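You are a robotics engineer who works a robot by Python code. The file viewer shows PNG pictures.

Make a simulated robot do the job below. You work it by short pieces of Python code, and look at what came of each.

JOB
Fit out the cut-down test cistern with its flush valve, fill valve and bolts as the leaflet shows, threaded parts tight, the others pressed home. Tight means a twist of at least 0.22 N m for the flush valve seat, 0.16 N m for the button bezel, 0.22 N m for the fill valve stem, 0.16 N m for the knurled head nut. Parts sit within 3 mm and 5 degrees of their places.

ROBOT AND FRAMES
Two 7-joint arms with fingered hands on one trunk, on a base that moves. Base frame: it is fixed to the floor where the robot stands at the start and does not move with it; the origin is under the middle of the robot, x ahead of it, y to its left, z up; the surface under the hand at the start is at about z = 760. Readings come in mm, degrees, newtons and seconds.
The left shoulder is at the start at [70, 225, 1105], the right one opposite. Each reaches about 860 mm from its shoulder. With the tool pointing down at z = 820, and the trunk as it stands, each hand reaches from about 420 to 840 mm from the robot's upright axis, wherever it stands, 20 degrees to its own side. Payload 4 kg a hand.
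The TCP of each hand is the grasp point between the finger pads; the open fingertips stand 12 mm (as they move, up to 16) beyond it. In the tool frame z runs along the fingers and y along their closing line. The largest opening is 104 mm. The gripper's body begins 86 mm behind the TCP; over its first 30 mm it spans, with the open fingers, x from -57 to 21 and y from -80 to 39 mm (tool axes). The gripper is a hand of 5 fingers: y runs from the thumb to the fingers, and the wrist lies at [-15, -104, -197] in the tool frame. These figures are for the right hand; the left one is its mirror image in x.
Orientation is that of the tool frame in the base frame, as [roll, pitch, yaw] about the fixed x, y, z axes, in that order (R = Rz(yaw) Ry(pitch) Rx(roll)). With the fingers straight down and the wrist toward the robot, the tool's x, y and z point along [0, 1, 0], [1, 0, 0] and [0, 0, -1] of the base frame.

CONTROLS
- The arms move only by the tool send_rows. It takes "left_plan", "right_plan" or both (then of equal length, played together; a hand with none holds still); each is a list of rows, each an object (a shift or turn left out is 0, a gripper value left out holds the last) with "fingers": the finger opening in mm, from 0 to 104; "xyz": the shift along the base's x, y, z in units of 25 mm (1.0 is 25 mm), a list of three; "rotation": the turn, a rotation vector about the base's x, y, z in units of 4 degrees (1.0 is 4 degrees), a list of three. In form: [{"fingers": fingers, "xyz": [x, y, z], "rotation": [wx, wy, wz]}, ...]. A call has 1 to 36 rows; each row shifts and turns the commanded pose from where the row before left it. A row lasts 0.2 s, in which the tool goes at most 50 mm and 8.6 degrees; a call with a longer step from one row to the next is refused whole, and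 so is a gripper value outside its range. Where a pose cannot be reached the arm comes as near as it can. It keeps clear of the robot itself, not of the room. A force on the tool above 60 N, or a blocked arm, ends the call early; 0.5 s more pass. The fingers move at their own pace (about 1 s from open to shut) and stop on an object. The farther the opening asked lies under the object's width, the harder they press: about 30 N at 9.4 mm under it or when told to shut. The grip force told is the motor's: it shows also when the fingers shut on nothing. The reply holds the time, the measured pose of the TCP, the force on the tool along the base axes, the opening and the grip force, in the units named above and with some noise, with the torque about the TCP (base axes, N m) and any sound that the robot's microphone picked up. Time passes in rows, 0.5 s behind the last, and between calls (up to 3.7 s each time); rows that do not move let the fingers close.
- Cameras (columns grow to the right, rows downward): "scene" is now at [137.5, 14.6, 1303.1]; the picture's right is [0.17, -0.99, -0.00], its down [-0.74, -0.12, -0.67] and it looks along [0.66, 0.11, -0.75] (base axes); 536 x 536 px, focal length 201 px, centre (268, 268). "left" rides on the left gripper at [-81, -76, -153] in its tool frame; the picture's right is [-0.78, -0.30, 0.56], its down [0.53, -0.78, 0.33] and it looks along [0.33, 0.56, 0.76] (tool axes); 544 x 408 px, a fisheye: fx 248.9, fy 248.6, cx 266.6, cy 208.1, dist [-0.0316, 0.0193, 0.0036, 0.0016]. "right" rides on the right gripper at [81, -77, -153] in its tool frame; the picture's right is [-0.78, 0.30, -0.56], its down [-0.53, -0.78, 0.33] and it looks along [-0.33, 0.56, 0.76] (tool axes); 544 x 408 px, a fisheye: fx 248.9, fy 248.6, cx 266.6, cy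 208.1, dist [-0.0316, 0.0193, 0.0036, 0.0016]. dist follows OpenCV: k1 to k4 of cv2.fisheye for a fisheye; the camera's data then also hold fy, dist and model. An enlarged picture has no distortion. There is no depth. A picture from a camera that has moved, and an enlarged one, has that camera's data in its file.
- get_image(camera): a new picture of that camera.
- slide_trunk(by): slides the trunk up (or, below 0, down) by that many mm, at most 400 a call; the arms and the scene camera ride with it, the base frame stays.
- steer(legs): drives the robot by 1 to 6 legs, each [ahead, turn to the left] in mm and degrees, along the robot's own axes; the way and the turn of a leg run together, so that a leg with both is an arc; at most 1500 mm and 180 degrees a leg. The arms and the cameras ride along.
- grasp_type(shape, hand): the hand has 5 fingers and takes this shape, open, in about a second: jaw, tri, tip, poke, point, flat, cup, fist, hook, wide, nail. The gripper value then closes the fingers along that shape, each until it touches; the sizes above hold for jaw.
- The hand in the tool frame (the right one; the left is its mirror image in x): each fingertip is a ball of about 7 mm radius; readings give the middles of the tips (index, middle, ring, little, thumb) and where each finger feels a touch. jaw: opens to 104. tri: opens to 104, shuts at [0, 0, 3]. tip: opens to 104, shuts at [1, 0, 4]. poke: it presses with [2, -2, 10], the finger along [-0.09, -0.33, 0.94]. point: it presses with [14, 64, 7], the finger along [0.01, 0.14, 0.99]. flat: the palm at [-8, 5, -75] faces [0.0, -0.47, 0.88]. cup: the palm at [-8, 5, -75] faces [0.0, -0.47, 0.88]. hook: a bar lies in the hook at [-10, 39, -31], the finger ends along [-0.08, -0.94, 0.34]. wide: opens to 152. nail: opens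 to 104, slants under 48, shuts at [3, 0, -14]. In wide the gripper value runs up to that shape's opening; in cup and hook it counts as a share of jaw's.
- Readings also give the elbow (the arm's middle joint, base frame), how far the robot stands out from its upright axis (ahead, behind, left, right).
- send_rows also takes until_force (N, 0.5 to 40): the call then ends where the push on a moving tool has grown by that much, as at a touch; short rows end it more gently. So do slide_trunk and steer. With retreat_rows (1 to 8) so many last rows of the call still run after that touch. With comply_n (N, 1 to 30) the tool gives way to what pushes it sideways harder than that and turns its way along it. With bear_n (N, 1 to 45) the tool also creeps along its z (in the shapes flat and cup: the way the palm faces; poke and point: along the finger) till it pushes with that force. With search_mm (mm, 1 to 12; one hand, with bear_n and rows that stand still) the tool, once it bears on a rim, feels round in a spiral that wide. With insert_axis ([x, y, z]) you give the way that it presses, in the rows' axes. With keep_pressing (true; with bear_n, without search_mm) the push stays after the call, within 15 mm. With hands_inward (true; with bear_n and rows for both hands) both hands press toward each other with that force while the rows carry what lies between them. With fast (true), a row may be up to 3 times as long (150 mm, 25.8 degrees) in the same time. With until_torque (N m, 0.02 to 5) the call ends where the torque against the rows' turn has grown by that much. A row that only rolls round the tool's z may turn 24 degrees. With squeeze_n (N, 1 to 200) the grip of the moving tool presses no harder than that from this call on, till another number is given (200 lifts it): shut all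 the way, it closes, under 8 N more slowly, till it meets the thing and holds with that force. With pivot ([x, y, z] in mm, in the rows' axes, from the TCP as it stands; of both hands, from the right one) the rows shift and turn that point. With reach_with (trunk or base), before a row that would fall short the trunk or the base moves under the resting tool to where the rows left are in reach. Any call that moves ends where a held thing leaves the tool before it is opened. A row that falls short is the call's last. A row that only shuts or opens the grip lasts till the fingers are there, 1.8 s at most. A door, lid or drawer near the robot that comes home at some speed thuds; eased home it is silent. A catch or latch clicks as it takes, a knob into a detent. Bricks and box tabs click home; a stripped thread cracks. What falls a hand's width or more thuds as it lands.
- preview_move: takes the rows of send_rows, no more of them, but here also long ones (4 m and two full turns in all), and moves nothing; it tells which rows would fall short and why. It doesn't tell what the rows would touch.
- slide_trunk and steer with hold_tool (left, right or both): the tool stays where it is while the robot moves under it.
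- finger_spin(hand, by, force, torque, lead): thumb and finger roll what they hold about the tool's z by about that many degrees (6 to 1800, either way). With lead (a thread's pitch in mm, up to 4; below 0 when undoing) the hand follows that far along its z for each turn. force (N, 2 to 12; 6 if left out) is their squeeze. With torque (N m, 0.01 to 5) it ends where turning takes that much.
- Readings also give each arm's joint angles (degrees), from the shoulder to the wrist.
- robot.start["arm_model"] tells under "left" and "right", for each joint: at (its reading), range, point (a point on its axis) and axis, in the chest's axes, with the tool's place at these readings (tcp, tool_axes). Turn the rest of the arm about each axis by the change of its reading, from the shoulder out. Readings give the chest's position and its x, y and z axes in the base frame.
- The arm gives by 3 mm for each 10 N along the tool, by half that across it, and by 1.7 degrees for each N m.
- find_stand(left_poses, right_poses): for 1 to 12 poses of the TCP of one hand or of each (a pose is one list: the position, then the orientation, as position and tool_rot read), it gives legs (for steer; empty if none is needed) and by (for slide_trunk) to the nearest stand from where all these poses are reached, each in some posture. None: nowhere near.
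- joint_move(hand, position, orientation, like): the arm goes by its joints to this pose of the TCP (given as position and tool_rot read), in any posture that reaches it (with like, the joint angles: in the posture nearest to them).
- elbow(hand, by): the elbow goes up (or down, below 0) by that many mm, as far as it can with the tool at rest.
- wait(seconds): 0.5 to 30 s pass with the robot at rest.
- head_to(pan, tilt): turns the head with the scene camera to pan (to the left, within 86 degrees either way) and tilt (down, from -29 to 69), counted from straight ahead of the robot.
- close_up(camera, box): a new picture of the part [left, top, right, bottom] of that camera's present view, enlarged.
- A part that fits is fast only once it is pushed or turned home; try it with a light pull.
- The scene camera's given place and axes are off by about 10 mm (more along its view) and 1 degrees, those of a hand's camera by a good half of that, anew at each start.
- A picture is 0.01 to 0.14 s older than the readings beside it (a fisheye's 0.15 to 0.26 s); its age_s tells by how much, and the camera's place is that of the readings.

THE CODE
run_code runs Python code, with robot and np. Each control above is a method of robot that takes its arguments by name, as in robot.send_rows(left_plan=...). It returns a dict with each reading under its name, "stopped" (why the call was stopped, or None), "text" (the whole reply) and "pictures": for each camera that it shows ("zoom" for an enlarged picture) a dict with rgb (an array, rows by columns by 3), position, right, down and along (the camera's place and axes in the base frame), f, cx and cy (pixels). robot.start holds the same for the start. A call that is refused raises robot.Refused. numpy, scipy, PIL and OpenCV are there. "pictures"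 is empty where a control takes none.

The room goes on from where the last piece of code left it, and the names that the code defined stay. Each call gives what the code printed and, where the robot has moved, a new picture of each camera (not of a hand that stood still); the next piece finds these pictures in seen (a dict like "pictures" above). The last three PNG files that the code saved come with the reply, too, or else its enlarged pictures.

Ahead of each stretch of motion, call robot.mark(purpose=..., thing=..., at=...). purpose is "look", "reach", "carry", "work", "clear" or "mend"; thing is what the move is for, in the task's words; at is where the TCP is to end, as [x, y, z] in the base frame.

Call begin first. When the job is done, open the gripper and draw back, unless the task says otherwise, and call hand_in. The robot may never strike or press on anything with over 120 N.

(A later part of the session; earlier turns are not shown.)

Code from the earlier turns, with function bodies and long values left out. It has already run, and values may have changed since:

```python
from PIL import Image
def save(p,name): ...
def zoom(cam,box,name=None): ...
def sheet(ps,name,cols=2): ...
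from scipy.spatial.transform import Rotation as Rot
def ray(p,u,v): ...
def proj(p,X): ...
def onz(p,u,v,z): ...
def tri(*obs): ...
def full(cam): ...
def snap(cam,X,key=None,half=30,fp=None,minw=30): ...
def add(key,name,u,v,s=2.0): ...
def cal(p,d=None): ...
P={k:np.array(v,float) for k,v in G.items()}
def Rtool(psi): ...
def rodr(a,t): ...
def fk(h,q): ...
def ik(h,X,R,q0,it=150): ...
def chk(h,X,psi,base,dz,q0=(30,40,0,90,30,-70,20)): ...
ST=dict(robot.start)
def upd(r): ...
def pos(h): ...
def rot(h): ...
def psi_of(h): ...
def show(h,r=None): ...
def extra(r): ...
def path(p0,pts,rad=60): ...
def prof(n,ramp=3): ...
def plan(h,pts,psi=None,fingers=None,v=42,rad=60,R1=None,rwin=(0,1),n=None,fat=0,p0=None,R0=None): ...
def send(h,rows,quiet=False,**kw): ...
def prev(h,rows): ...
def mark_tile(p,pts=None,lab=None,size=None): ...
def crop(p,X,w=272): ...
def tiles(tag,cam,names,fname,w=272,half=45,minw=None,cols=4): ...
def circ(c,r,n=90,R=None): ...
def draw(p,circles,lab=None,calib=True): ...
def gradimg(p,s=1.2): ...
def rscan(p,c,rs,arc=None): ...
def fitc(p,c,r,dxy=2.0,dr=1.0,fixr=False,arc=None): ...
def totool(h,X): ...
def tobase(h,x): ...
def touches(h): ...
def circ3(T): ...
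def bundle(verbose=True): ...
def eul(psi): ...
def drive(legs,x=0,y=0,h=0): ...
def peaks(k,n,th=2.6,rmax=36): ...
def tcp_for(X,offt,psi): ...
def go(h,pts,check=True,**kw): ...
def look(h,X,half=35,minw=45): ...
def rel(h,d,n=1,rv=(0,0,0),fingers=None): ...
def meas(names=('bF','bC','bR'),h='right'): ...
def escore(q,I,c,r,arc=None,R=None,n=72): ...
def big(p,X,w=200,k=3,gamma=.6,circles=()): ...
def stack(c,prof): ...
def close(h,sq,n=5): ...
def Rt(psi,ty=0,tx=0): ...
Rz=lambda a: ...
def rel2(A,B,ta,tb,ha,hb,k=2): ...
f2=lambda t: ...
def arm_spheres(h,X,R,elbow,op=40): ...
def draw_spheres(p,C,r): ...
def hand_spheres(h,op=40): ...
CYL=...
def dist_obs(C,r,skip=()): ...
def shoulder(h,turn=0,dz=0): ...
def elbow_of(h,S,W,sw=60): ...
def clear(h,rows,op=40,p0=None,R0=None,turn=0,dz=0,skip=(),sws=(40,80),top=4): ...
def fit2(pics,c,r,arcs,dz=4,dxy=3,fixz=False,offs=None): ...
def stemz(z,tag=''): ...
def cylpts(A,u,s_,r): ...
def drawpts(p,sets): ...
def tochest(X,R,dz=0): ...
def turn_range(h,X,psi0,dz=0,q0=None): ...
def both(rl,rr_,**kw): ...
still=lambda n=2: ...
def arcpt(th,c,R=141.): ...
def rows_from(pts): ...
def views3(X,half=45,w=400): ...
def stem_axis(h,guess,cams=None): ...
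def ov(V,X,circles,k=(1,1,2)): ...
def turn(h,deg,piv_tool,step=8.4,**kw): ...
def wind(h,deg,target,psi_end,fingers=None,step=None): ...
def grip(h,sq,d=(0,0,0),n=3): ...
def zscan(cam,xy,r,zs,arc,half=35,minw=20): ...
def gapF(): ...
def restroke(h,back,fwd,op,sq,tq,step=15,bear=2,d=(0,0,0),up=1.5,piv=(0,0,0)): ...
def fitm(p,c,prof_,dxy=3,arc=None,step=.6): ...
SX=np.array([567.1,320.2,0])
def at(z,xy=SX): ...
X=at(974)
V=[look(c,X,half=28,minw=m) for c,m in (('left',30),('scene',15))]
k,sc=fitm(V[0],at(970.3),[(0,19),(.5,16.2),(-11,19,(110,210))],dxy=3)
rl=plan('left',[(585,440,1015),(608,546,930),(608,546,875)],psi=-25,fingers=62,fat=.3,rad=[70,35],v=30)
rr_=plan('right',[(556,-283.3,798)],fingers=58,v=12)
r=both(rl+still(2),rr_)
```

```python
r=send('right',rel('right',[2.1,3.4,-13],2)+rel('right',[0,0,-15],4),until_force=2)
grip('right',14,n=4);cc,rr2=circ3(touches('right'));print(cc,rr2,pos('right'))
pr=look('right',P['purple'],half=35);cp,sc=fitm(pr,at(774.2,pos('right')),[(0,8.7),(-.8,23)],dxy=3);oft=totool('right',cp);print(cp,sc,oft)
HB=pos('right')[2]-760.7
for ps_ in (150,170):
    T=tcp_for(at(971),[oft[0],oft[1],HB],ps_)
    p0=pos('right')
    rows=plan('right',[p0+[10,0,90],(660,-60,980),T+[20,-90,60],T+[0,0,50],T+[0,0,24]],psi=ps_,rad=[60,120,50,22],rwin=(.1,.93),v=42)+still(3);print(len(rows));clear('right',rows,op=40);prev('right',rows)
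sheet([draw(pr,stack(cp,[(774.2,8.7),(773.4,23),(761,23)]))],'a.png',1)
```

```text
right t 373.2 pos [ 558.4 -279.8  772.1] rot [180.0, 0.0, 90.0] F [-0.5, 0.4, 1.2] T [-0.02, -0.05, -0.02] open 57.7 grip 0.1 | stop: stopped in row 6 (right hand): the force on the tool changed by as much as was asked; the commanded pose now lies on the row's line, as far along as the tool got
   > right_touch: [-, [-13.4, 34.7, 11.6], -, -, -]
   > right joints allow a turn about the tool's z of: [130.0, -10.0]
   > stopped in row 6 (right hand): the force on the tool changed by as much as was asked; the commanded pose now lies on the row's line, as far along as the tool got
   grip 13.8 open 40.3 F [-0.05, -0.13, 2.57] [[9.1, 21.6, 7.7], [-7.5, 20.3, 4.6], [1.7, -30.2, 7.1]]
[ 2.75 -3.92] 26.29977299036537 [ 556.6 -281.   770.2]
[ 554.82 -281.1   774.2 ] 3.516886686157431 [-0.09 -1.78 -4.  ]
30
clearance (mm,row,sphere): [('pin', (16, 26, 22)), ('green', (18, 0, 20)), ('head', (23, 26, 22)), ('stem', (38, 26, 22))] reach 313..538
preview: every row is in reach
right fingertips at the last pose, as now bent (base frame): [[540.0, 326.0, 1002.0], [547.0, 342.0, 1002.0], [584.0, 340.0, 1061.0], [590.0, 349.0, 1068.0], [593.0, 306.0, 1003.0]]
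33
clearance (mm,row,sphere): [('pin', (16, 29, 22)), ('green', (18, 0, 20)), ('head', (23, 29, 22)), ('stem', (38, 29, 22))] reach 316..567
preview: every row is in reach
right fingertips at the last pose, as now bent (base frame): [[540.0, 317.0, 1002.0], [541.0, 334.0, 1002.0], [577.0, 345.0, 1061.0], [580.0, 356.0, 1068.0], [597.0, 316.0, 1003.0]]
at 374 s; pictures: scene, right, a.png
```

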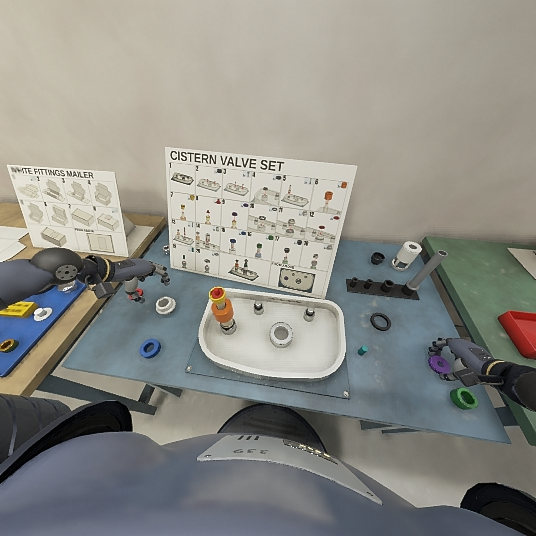

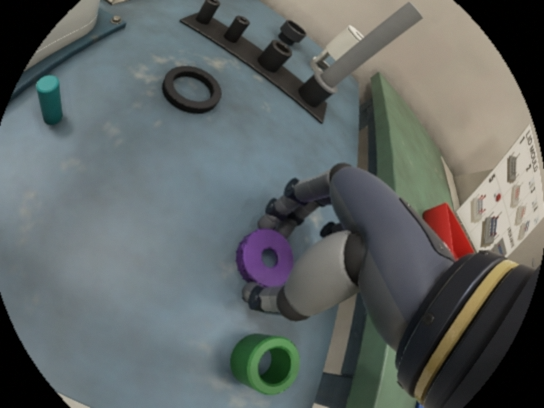

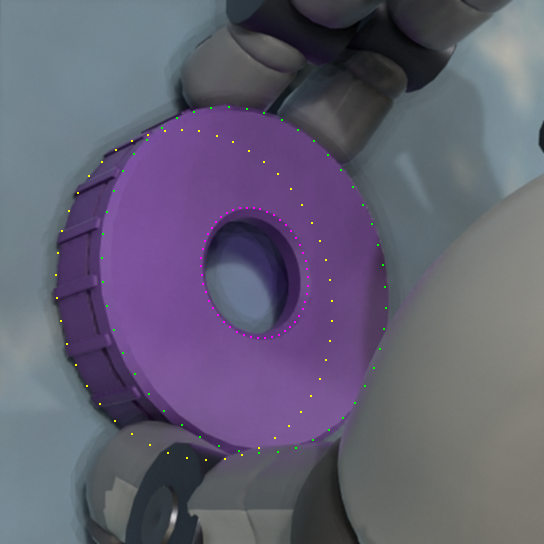

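```python
import inspect
print(pos('right'), rot('right'), pos('left'))
print(len(rows)); print(rows[:3], rows[-3:])
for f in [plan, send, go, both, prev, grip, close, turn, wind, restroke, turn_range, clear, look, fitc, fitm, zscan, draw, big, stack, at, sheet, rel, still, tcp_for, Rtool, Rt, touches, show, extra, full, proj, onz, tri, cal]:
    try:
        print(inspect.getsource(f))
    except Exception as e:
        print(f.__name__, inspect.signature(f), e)
```

```text
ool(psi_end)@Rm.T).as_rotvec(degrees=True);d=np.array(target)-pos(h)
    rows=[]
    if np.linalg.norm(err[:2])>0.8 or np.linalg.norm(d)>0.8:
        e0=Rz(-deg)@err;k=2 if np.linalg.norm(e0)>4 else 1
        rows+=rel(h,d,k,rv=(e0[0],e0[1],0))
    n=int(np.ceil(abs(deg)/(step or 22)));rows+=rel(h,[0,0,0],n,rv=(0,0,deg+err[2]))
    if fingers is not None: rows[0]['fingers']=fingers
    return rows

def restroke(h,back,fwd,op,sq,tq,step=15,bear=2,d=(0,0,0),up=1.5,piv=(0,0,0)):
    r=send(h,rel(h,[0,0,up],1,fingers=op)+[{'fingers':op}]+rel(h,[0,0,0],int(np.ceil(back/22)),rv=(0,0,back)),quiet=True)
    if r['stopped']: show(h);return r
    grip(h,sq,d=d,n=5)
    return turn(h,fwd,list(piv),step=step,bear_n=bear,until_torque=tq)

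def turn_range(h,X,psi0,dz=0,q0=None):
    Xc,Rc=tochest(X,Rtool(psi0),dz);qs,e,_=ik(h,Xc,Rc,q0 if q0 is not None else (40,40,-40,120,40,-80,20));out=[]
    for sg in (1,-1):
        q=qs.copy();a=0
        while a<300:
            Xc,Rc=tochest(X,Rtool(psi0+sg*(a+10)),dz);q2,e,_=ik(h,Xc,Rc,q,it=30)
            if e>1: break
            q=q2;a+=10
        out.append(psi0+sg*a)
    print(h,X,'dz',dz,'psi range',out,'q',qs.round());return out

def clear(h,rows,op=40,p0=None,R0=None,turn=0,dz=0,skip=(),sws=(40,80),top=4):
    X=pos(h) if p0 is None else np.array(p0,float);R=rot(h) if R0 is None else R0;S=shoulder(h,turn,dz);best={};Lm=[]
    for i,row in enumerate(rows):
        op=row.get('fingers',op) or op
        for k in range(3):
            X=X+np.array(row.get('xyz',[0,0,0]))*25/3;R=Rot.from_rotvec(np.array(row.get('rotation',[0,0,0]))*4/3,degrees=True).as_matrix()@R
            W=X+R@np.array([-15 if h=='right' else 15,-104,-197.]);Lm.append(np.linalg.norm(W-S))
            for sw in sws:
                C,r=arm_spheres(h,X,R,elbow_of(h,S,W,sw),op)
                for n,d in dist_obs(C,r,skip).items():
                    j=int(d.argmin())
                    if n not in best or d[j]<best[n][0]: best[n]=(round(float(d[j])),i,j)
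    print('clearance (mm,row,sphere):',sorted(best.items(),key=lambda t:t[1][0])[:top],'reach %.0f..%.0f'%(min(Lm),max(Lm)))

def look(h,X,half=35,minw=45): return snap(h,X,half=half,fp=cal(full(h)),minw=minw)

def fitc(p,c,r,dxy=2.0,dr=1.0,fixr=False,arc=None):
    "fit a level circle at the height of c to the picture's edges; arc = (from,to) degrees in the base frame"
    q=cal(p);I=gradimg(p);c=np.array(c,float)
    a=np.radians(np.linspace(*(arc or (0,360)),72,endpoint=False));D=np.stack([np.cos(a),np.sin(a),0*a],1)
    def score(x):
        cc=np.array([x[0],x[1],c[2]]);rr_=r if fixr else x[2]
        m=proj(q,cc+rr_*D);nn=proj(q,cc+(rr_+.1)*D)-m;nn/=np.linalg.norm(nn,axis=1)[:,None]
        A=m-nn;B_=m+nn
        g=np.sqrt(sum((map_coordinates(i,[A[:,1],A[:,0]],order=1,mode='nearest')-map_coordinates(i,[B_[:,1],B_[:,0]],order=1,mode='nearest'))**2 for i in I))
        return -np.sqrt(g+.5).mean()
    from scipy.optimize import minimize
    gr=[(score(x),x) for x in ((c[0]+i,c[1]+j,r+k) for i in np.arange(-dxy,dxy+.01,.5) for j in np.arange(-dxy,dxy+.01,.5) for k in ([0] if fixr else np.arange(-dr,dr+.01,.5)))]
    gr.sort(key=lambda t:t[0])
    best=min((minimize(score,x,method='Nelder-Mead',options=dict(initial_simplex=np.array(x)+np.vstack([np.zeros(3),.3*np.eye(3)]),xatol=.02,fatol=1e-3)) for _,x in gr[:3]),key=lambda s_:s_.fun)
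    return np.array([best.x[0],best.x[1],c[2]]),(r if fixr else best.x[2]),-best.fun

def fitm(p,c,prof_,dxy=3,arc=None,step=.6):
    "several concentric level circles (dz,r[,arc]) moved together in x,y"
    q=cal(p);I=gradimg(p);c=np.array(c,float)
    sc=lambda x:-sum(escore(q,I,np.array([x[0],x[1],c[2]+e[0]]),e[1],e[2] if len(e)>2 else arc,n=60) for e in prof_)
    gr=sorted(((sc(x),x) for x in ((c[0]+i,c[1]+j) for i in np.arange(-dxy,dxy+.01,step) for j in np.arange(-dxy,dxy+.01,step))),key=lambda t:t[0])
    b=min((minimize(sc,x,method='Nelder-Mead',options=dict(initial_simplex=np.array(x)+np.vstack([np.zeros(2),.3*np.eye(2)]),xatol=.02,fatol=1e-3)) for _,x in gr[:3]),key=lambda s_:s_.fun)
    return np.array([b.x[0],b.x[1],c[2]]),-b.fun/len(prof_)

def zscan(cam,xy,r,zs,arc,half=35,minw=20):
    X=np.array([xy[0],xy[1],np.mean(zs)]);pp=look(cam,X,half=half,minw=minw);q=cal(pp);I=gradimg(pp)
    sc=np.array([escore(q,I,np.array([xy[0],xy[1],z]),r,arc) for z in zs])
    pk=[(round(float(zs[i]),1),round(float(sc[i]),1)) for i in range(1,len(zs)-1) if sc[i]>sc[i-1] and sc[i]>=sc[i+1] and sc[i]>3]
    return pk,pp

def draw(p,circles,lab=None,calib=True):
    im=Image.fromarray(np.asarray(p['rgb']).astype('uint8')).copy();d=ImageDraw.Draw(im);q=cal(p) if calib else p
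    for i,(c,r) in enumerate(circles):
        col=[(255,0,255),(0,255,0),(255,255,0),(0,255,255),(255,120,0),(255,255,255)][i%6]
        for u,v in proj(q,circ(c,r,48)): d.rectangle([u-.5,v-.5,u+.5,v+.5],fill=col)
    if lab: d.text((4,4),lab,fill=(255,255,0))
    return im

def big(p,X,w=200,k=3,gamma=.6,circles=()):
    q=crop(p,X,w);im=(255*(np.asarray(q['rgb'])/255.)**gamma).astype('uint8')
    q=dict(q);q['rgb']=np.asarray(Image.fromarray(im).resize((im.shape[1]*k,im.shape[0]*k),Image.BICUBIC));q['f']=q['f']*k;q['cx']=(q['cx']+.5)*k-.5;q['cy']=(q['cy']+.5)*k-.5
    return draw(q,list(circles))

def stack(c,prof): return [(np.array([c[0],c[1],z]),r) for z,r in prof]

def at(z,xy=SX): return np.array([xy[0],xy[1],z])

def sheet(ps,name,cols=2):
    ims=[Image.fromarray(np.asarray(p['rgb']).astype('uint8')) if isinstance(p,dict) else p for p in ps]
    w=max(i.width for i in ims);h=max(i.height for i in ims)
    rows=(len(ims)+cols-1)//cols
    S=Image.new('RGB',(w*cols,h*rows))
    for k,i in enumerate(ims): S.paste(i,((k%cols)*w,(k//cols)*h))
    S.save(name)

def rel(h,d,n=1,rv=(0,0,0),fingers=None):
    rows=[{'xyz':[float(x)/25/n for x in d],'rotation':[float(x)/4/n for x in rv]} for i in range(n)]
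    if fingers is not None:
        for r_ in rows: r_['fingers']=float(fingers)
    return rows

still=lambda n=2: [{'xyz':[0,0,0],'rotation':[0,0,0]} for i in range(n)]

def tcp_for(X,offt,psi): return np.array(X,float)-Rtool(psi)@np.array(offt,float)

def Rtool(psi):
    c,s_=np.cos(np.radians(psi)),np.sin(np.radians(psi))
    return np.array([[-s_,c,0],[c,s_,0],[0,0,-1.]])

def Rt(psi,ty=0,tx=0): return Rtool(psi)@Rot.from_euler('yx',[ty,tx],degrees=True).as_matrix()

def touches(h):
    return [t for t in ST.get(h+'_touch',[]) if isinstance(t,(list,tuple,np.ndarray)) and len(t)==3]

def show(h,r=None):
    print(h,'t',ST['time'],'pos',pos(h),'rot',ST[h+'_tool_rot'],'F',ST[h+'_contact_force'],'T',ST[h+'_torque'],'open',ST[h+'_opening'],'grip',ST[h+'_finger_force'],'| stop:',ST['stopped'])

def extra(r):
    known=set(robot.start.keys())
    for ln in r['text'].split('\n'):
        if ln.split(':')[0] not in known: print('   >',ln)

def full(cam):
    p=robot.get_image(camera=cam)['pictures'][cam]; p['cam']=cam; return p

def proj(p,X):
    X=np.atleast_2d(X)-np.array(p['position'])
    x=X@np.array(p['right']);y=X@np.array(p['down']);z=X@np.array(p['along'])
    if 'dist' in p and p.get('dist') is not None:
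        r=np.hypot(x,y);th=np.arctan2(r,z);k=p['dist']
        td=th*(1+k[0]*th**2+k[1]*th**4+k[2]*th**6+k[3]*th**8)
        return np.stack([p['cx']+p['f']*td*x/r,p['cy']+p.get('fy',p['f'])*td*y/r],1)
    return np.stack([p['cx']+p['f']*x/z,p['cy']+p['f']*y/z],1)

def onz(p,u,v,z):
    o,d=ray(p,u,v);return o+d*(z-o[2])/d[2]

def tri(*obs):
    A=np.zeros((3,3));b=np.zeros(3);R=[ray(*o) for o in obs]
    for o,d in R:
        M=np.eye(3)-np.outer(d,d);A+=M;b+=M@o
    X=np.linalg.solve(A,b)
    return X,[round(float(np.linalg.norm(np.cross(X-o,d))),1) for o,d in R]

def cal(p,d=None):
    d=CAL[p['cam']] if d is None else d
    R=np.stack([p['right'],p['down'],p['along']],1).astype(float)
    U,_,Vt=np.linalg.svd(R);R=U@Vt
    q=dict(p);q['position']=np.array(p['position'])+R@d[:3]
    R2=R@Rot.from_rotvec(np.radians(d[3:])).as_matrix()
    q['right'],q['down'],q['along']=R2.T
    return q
at 374 s; pictures: none, as the robot has not moved
```

```python
print(pos('right'), rot('right').round(2), pos('left'))
print(len(rows)); print(rows[:2], rows[-2:])
print(CYL); print(P)
```

```text
[ 556.6 -281.   770.2] [[ 0.  1.  0.]
 [ 1. -0.  0.]
 [ 0.  0. -1.]] [609.6 547.  874.1]
33
[{'xyz': [0.028420999551249226, 0.0, 0.25578899596123394], 'rotation': [-0.0, -0.0, 0.0]}, {'xyz': [0.06902242748160461, 0.0, 0.6212018473344278], 'rotation': [-0.0, -0.0, 0.0]}] [{'xyz': [0, 0, 0], 'rotation': [0, 0, 0]}, {'xyz': [0, 0, 0], 'rotation': [0, 0, 0]}]
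{'tube': (803, -270, 13, 959), 'tubelow': (803, -270, 21, 806), 'cup': (939, -186, 23, 795), 'cage': (931, -277, 29, 864), 'sl1': (800, -79, 11, 798), 'sl2': (800, -129, 11, 798), 'sl3': (802, -194, 16, 799), 'boltL': (638, 241, 10, 830), 'boltR': (639, 80, 10, 830), 'teal': (558, -75, 9, 798), 'green': (477, -307, 23, 788), 'white': (608, 546, 32, 804), 'chrome': (859, 669, 18, 793), 'stem': (567.1, 320.2, 10.5, 958), 'stemlow': (567.1, 320.2, 19, 868), 'float': (567.1, 320.2, 26.5, 912), 'head': (567.1, 320.2, 19.5, 971), 'pin': (567.1, 320.2, 7, 987)}
{'bR': array([638.83,  80.23, 808.29]), 'bC': array([562.56, 159.74, 808.65]), 'bL': array([638.2 , 240.69, 808.27]), 'bF': array([567.09, 320.16, 808.55]), 'gask': array([ 664.29, -150.62,  771.15]), 'wA': array([ 716.18, -242.14,  769.99]), 'wB': array([ 441.19, -139.61,  769.97]), 'teal': array([558.16, -75.03, 797.31]), 'green': array([ 476.58, -306.89,  787.96]), 'purple': array([ 557.42, -283.45,  774.17]), 'yellow': array([502.72, 640.71, 786.44]), 'blue': array([476.01, 533.03, 779.45]), 'red': array([646.13, 687.09, 768.93]), 'white': array([608.25, 546.13, 803.62]), 'bezel': array([756.49, 683.5 , 776.  ]), 'chrome': array([858.88, 669.19, 792.65]), 'diaph': array([637.33, 471.23, 782.95]), 'greytop': array([ 802.79, -270.72,  958.43]), 'stemtop': array([ 801.98, -194.99,  938.39]), 'orange': array([907.62, -86.88, 803.84]), 'bolt1': array([799.  , -78.85, 810.2 ]), 'bolt2': array([ 799.5 , -128.94,  810.2 ]), 'ring4': array([990.49, -59.48, 768.83]), 'cup': array([ 938.13, -187.6 ,  794.28]), 'cage': array([ 931.23, -277.48,  863.75])}
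at 374 s; pictures: none, as the robot has not moved
```

```python
ps=[full('scene'),full('right'),full('left')]
sheet(ps,'a.png',cols=2)
```

```text
at 374 s; pictures: a.png
```

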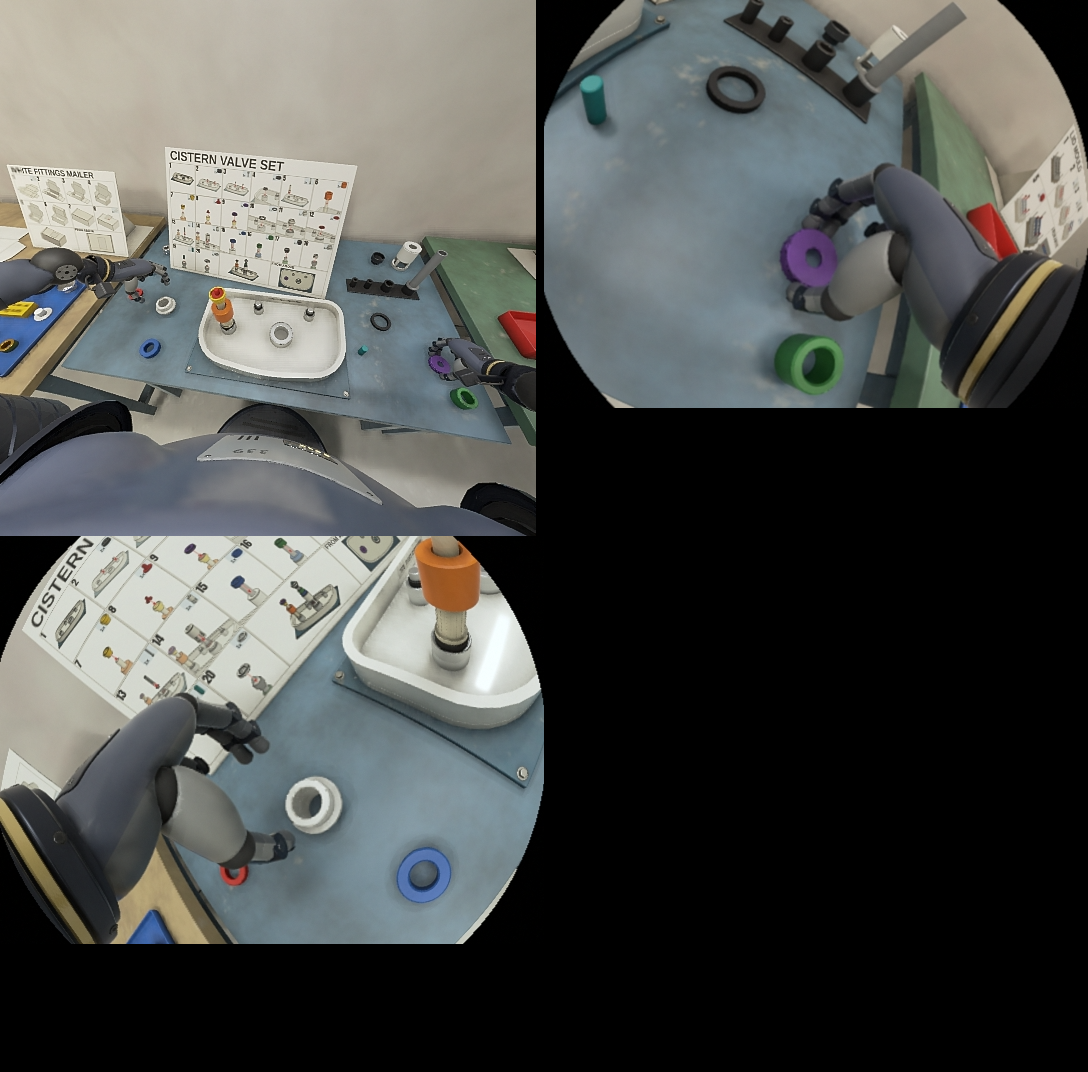

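```python
a=robot.close_up(camera='scene',box=[165,195,260,290])['pictures']['zoom']
b=robot.close_up(camera='scene',box=[250,200,345,295])['pictures']['zoom']
sheet([a,b],'a.png',cols=2)
X=pos('right').copy();R=rot('right').copy()
for i,r_ in enumerate(rows):
    X=X+np.array(r_['xyz'])*25;R=Rot.from_rotvec(np.array(r_['rotation'])*4,degrees=True).as_matrix()@R
    print(i,X.round(1),round(float(np.degrees(np.arctan2(R[1,1],R[0,1]))),1))
prev('right',rows);clear('right',rows,op=38)
```

```text
0 [ 557.3 -281.   776.6] -0.0
1 [ 559.  -281.   792.1] -0.0
2 [ 562.1 -280.   816.7] -0.0
3 [ 567.5 -273.1  842.8] -0.0
4 [ 575.1 -259.2  865.2] 7.2
5 [ 584.1 -239.6  882.2] 14.7
6 [ 593.6 -217.   894.9] 22.1
7 [ 603.2 -194.3  907.2] 29.6
8 [ 612.8 -171.6  919.5] 37.1
9 [ 622.2 -148.7  931.8] 44.6
10 [ 630.2 -125.1  943.6] 52.0
11 [ 636.4 -100.7  954.8] 59.5
12 [640.4 -75.5 965.2] 67.0
13 [642.5 -49.8 974.8] 74.5
14 [642.5 -23.6 983.5] 81.9
15 [640.3   2.7 991.3] 89.4
16 [636.2  29.1 998.1] 96.9
17 [ 630.3   55.4 1004. ] 104.4
18 [ 623.6   81.6 1009.5] 111.8
19 [ 616.9  107.7 1014.9] 119.3
20 [ 610.1  133.9 1020.4] 126.8
21 [ 603.4  160.1 1025.9] 134.3
22 [ 596.7  186.3 1031.3] 141.7
23 [ 590.   212.7 1035.4] 149.2
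24 [ 583.6  239.5 1037.1] 156.7
25 [ 577.4  266.3 1036.3] 164.2
26 [ 571.4  293.1 1033.5] 170.0
27 [ 566.5  315.3 1025.4] 170.0
28 [ 565.4  320.3 1010.9] 170.0
29 [ 565.3  320.4 1004.5] 170.0
30 [ 565.3  320.4 1004.5] 170.0
31 [ 565.3  320.4 1004.5] 170.0
32 [ 565.3  320.4 1004.5] 170.0
preview: every row is in reach
right fingertips at the last pose, as now bent (base frame): [[540.0, 317.0, 1002.0], [541.0, 334.0, 1002.0], [577.0, 345.0, 1061.0], [580.0, 356.0, 1068.0], [597.0, 316.0, 1003.0]]
clearance (mm,row,sphere): [('pin', (15, 29, 22)), ('green', (18, 0, 20)), ('head', (23, 29, 22)), ('stem', (38, 32, 22))] reach 316..567
at 374 s; pictures: scene, a.png
```

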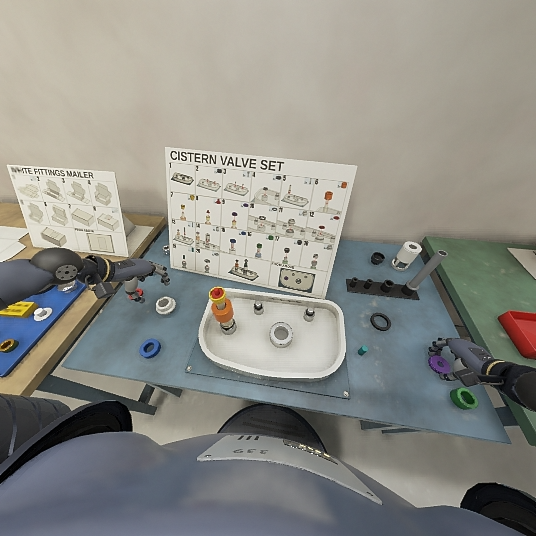

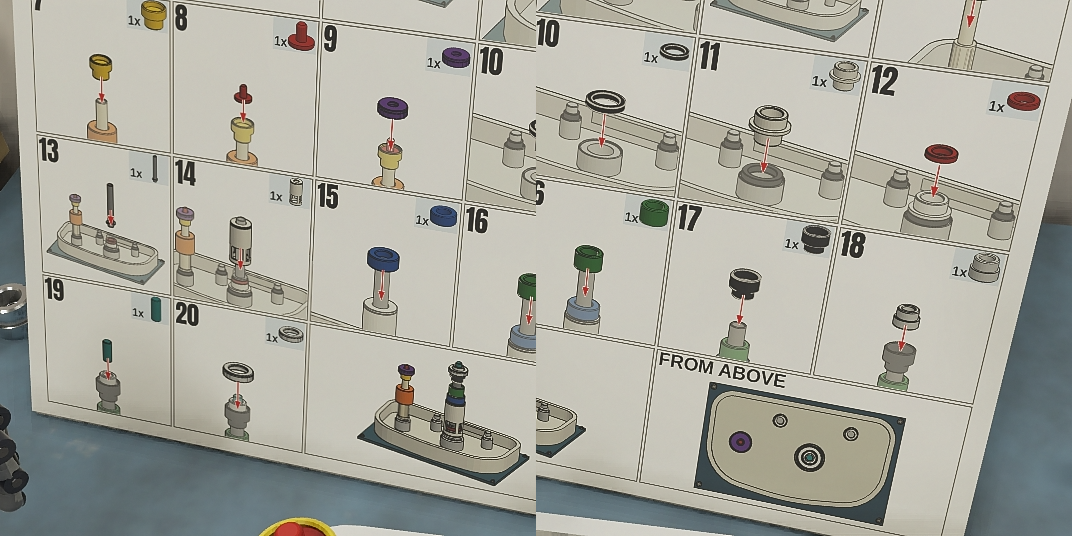

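```python
robot.mark(purpose='carry',thing='knurled head nut',at=[565.3,320.2,975.])
r=send('right',rows)
print(touches('right'), ST['right_joint angles'])
pr=look('right',pos('right')+[0,0,-18],half=50); psn=look('scene',at(985),half=45)
sheet([pr,psn],'a.png')
```

```text
right t 381.2 pos [ 567.3  320.7 1005. ] rot [-179.9, 0.0, -100.2] F [-0.7, -0.7, 0.0] T [-0.03, -0.02, -0.01] open 36.2 grip 9.6 | stop: None
   > left_mean force: [0.12, -0.07, 0.0]
   > right_mean force: [0.28, -0.05, -0.16]
   > right_touch: [[6.4, 17.3, 4.0], [-8.0, 20.2, 3.7], -, -, [-0.9, -25.5, 3.4]]
   > right joints allow a turn about the tool's z of: [100.0, -10.0]
[[6.4, 17.3, 4.0], [-8.0, 20.2, 3.7], [-0.9, -25.5, 3.4]] [94.2, -14.5, -88.8, 62.3, 130.4, -93.9, -91.7]
at 381 s; pictures: scene, right, a.png
```

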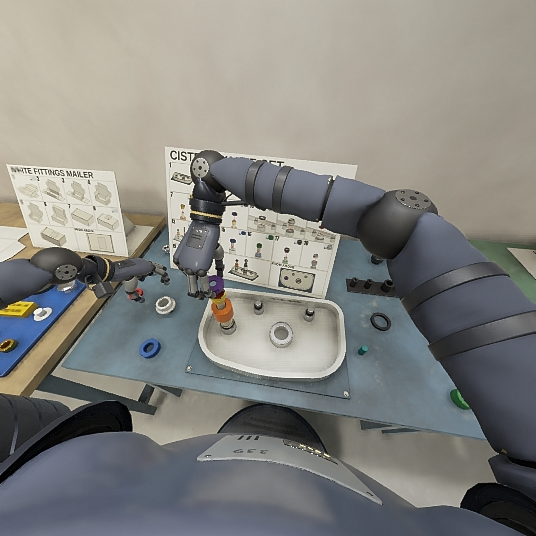

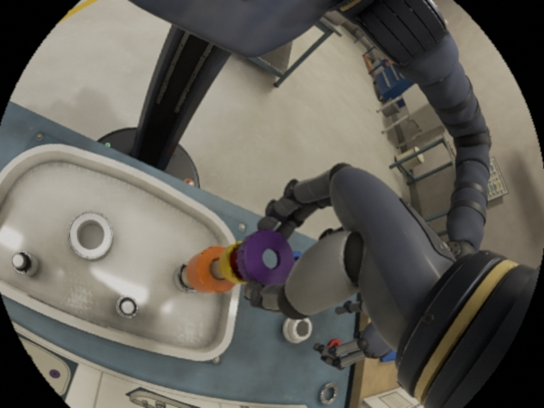

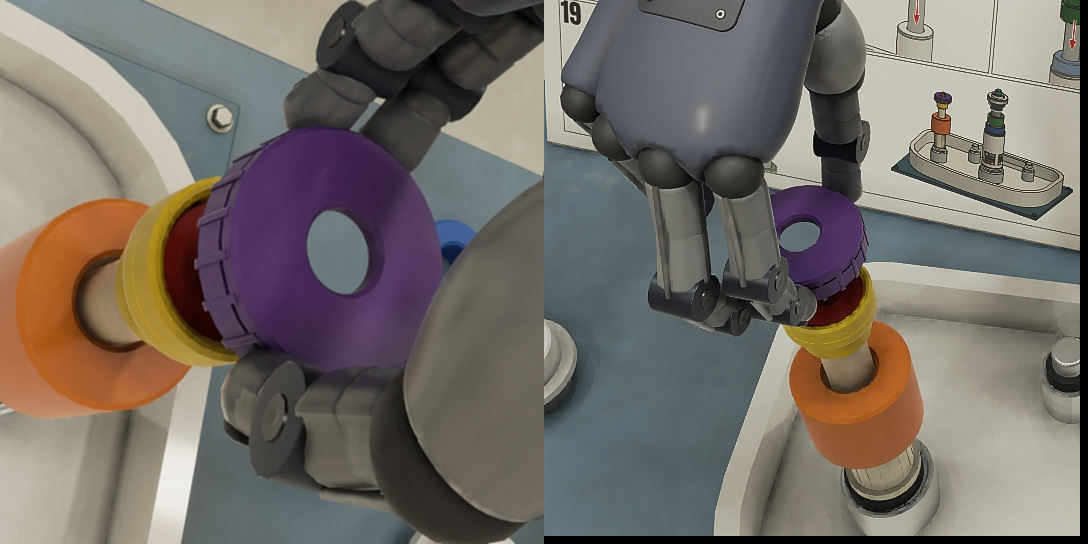

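```python
print(circ3(touches('right')))
p0=pos('right');Xn=tobase('right',[-0.1,-1.8,-3.5])
print(Xn)
res=[]
for pp in (pr,psn):
    c1,r1,s1=fitc(pp,Xn,8,dxy=3.5,dr=1)
    c2,r2,s2=fitc(pp,Xn,22.5,dxy=3.5,dr=1)
    cy,ry,sy=fitc(pp,at(970.7),19,dxy=2.5,fixr=True)
    print(pp['cam'],c1.round(1),round(r1,1),round(s1,1),'|',c2.round(1),round(r2,1),round(s2,1),'| cup',cy.round(1),round(sy,1))
    res.append(draw(pp,[(c1,r1),(c2,r2),(cy,ry),(at(912),26.5)]))
sheet(res,'a.png')
```

```text
(array([-5.13, -2.76]), np.float64(23.13438992231777))
[ 569.08  320.48 1008.5 ]
right [ 571.2  320.3 1008.5] 6.9 6.3 | [ 571.4  320.7 1008.5] 23.6 4.1 | cup [567.9 319.  970.7] 3.7
scene [ 566.4  321.3 1008.5] 7.0 7.1 | [ 566.6  321.5 1008.5] 23.9 4.6 | cup [568.8 322.9 970.7] 4.7
at 381 s; pictures: a.png
```

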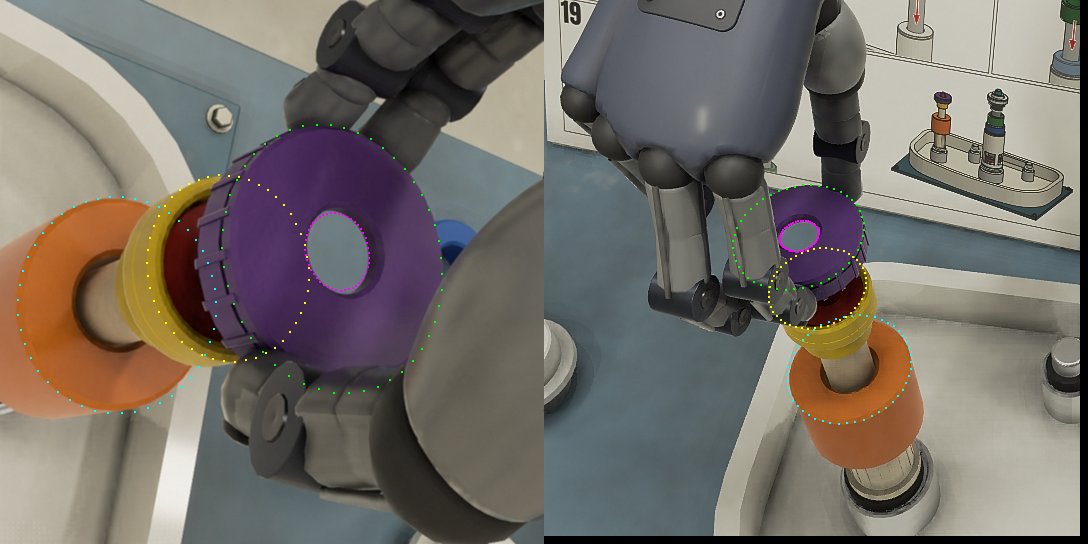

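```python
def xray(p,X):
    q=cal(p);u,v=proj(q,X)[0];return (q,u,v)
cA,_,_=fitc(pr,[571.4,320.7,1008.5],23.4,dxy=1,dr=.5);cB,_,_=fitc(psn,[566.6,321.5,1008.5],23.4,dxy=1,dr=.5)
Xn,e=tri(xray(pr,cA),xray(psn,cB));print('nut top',Xn.round(1),e,totool('right',Xn))
print(cal(pr)['position'],cal(psn)['position'])
ims=[]
for pp in (pr,psn):
    ims.append(big(pp,at(975),w=260,k=2,gamma=.8,circles=[(at(970.7),19),(at(960),19),(Xn,23),(Xn-[0,0,13],23)]))
sheet(ims,'a.png')
```

```text
nut top [ 569.7  323.6 1003.9] [0.0, 0.0] [-3.25 -1.85  1.08]
[ 627.73  224.18 1161.11] [ 325.66  161.17 1365.73]
at 381 s; pictures: a.png
```

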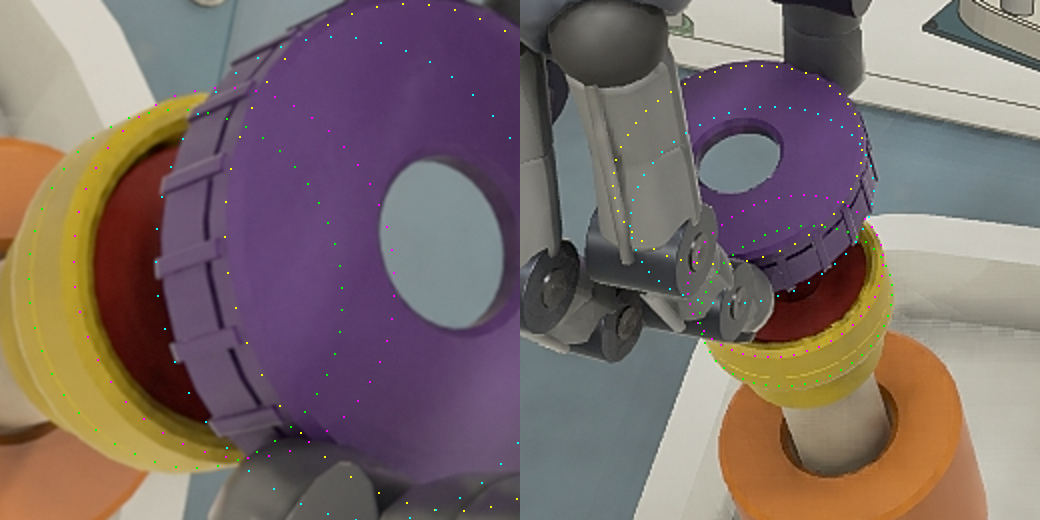

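```python
pf=full('right')
def cr(p,box,k=5): 
    return Image.fromarray(np.asarray(p['rgb']).astype('uint8')).crop(box).resize(((box[2]-box[0])*k,(box[3]-box[1])*k),Image.BICUBIC)
sheet([cr(ps[1],(215,205,325,315)),cr(pf,(215,205,325,315))],'a.png')
# free fits of the nut at several heights in the hand camera
for z in (1004,1006,1008):
    X0=onz(*xray(pr,cA),z)
    c,r_,s=fitc(pr,X0,8,dxy=1.5,dr=.5);c2,r2,s2=fitc(pr,X0,23,dxy=1.5,dr=1,arc=(-140,150))
    print(z,c.round(1),round(r_,2),round(s,1),c2.round(1),round(r2,2),round(s2,1),totool('right',c2))
cy1,ry,sy=fitc(pr,at(970.7),19,dxy=2,fixr=True,arc=(-130,10));print(cy1,sy)
cy2,ry,sy=fitc(psn,at(970.7),19,dxy=2,fixr=True,arc=(170,320));print(cy2,sy)
print(tri(xray(pr,cy1),xray(psn,cy2)))
```

```text
1004 [ 569.5  323.1 1004. ] 7.08 6.3 [ 569.4  323.3 1004. ] 24.24 4.2 [-2.91 -1.58  1.  ]
1006 [ 570.2  321.8 1006. ] 6.99 6.3 [ 570.3  322.2 1006. ] 24.01 4.2 [-1.99 -2.7  -1.  ]
1008 [ 571.   320.6 1008. ] 6.9 6.3 [ 570.8  320.8 1008. ] 23.62 4.2 [-0.69 -3.49 -2.99]
[567.57 322.18 970.7 ] 5.577941364724169
[569.27 322.49 970.7 ] 7.778995202779498
(array([568.12, 321.54, 972.44]), [0.2, 0.2])
at 381 s; pictures: a.png
```

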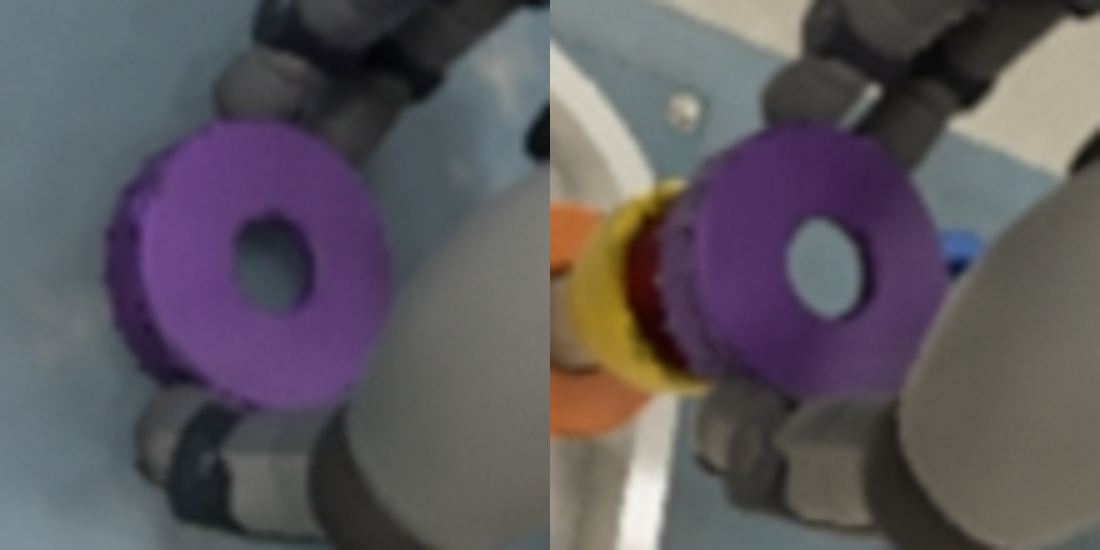

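```python
r=send('right',rel('right',[-1.2,-0.5,-18],3)+still(3),until_force=4)
pr=look('right',pos('right')+[0,0,-8],half=40); psn=look('scene',at(978),half=35,minw=30)
sheet([pr,psn],'a.png')
```

```text
right t 382.7 pos [566.1 320.9 988.3] rot [180.0, 0.0, -100.3] F [0.1, 0.0, 0.4] T [0.0, -0.01, 0.0] open 36.2 grip 10.0 | stop: None
   > left_mean force: [0.1, 0.39, 0.04]
   > right_mean force: [-0.15, -0.68, 0.06]
   > right_touch: [[6.8, 17.8, 4.2], [-8.0, 20.8, 3.5], -, -, [-0.7, -25.0, 3.9]]
   > right joints allow a turn about the tool's z of: [90.0, -10.0]
at 383 s; pictures: scene, right, a.png
```

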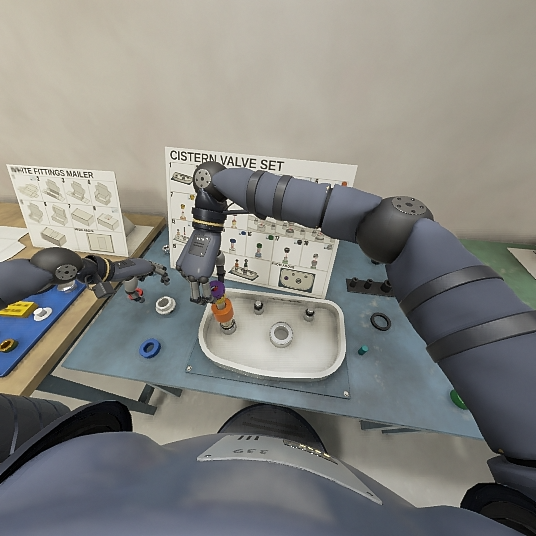

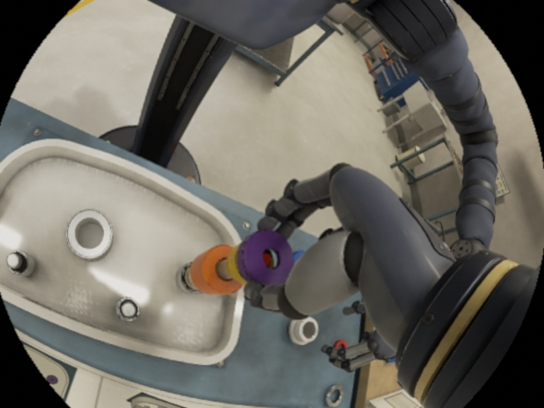

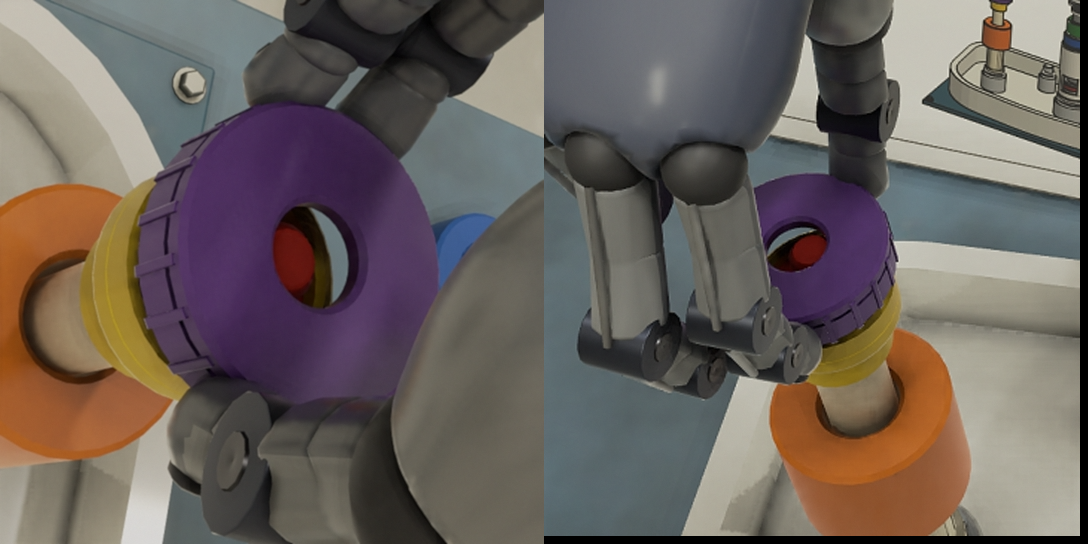

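```python
def near(pp,uv,z): return onz(cal(pp),uv[0],uv[1],z)
out={}
ims=[]
for pp,uvh,uvp in ((pr,(321,256),(286,257)),(psn,(253,241),(264,248))):
    h0=near(pp,uvh,990);p0_=near(pp,uvp,987)
    ch,rh,sh=fitc(pp,h0,8.3,dxy=.6,dr=.5)
    co,ro,so=fitc(pp,h0,23.7,dxy=1,dr=.5)
    cp,rp,sp=fitc(pp,p0_,5,dxy=.6,dr=.5)
    print(pp['cam'],ch.round(1),round(rh,1),co.round(1),round(ro,1),'pin',cp.round(1),round(rp,1))
    out[pp['cam']]=(ch,co,cp)
    ims.append(big(pp,h0,w=130,k=4,gamma=.7,circles=[(ch,rh),(cp,rp)]))
for k in range(3): print(tri(xray(pr,out['right'][k]),xray(psn,out['scene'][k])))
sheet(ims,'a.png')
```

```text
right [567.1 321.9 990. ] 7.7 [567.8 321.3 990. ] 23.9 pin [567.7 319.8 987. ] 4.0
scene [566.9 322.8 990. ] 8.5 [566.3 321.7 990. ] 23.0 pin [568.1 320.3 987. ] 4.8
(array([567.  , 322.58, 989.64]), [0.4, 0.4])
(array([567.27, 322.3 , 988.5 ]), [0.0, 0.0])
(array([567.77, 319.89, 987.3 ]), [0.2, 0.2])
at 383 s; pictures: a.png
```

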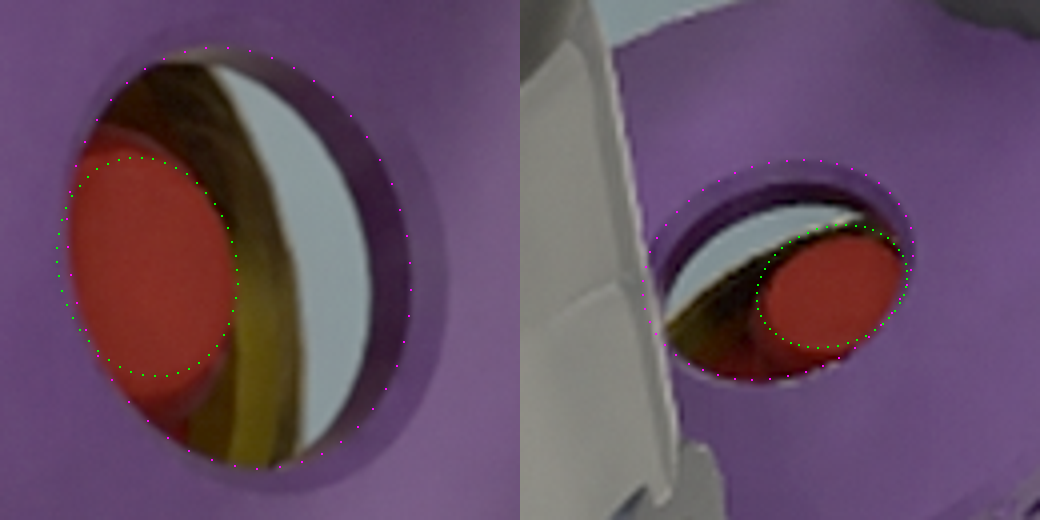

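```python
r=send('right',rel('right',[0.6,-2.0,-1.5],1)+rel('right',[0,0,-14],7),until_force=3)
r=send('right',still(3))
pr=look('right',pos('right')+[0,0,-8],half=40); psn=look('scene',at(975),half=35,minw=30)
sheet([pr,psn],'a.png')
```

```text
right t 384.6 pos [565.8 317.8 979.2] rot [179.9, 0.0, -100.3] F [-0.3, -0.2, 1.0] T [-0.03, 0.02, -0.01] open 36.2 grip 11.5 | stop: stopped in row 7 (right hand): the force on the tool changed by as much as was asked; the commanded pose now lies on the row's line, as far along as the tool got
   > right_touch: [[5.8, 18.1, 4.1], [-7.2, 20.4, 4.6], -, -, [0.1, -24.9, 2.7]]
   > right joints allow a turn about the tool's z of: [90.0, -20.0]
   > stopped in row 7 (right hand): the force on the tool changed by as much as was asked; the commanded pose now lies on the row's line, as far along as the tool got
right t 385.3 pos [565.9 317.9 979.1] rot [179.9, 0.0, -100.3] F [0.0, -1.5, 1.3] T [-0.04, 0.03, 0.04] open 37.4 grip 9.9 | stop: None
   > left_mean force: [-0.07, -0.34, 0.31]
   > right_mean force: [-0.84, -1.06, 0.65]
   > right_touch: [[5.9, 18.1, 4.8], [-8.1, 19.8, 3.7], -, -, [-0.3, -24.3, 2.8]]
   > right joints allow a turn about the tool's z of: [90.0, -20.0]
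at 385 s; pictures: scene, right, a.png
```

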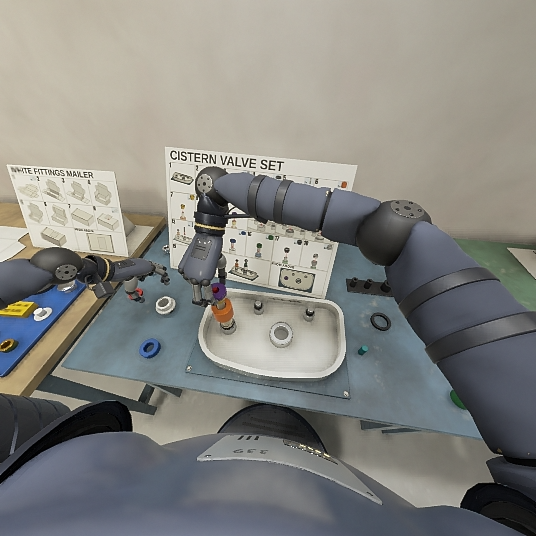

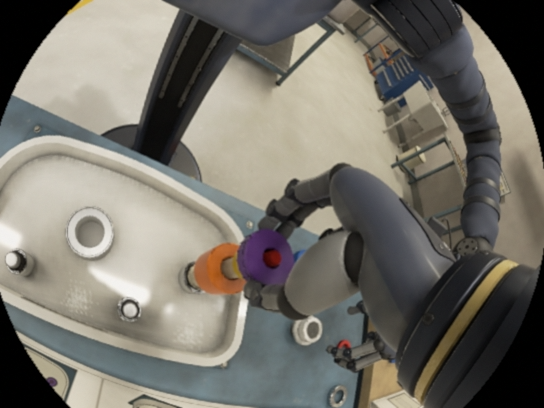

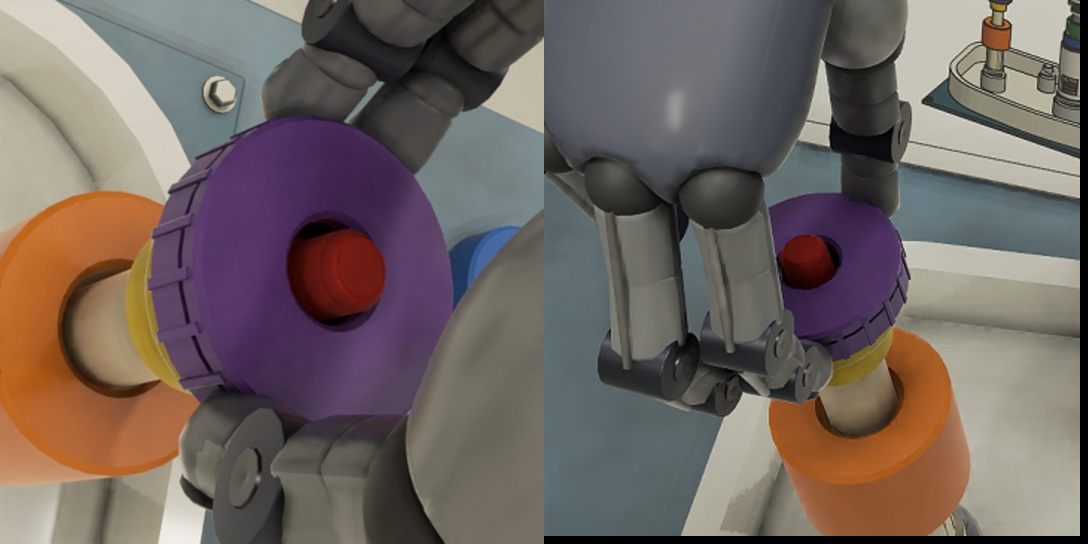

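```python
robot.mark(purpose='work',thing='knurled head nut',at=[567.3,320.2,975.])
r=turn('right',180,[-2.0,-1.4,0],step=10,bear_n=4,until_torque=0.16,squeeze_n=16)
r=upd(robot.wait(seconds=0.5));show('right');print(touches('right'))
pr=look('right',pos('right')+[0,0,-8],half=40); psn=look('scene',at(975),half=35,minw=30)
sheet([pr,psn],'a.png')
```

```text
right t 389.3 pos [570.9 323.5 977.8] rot [179.8, -0.4, 80.0] F [3.4, 1.4, 3.0] T [0.02, -0.02, 0.07] open 36.8 grip 16.2 | stop: None
   > right_touch: [[7.2, 17.9, 4.1], [-7.3, 20.4, 4.5], -, -, [-1.5, -25.2, 2.8]]
   > right joints allow a turn about the tool's z of: [0.0, -190.0]
   turned 179.7 dz -1.3 q [115.4, -19.4, -103.5, 98.6, 80.3, -86.7, 127.4]
right t 389.9 pos [571.  323.4 977.6] rot [179.8, -0.3, 80.0] F [2.2, -0.2, 4.1] T [-0.02, -0.03, 0.05] open 36.7 grip 16.0 | stop: None
[[7.3, 17.7, 4.7], [-7.9, 20.8, 3.4], [-0.7, -25.0, 2.8]]
at 390 s; pictures: scene, right, a.png
```

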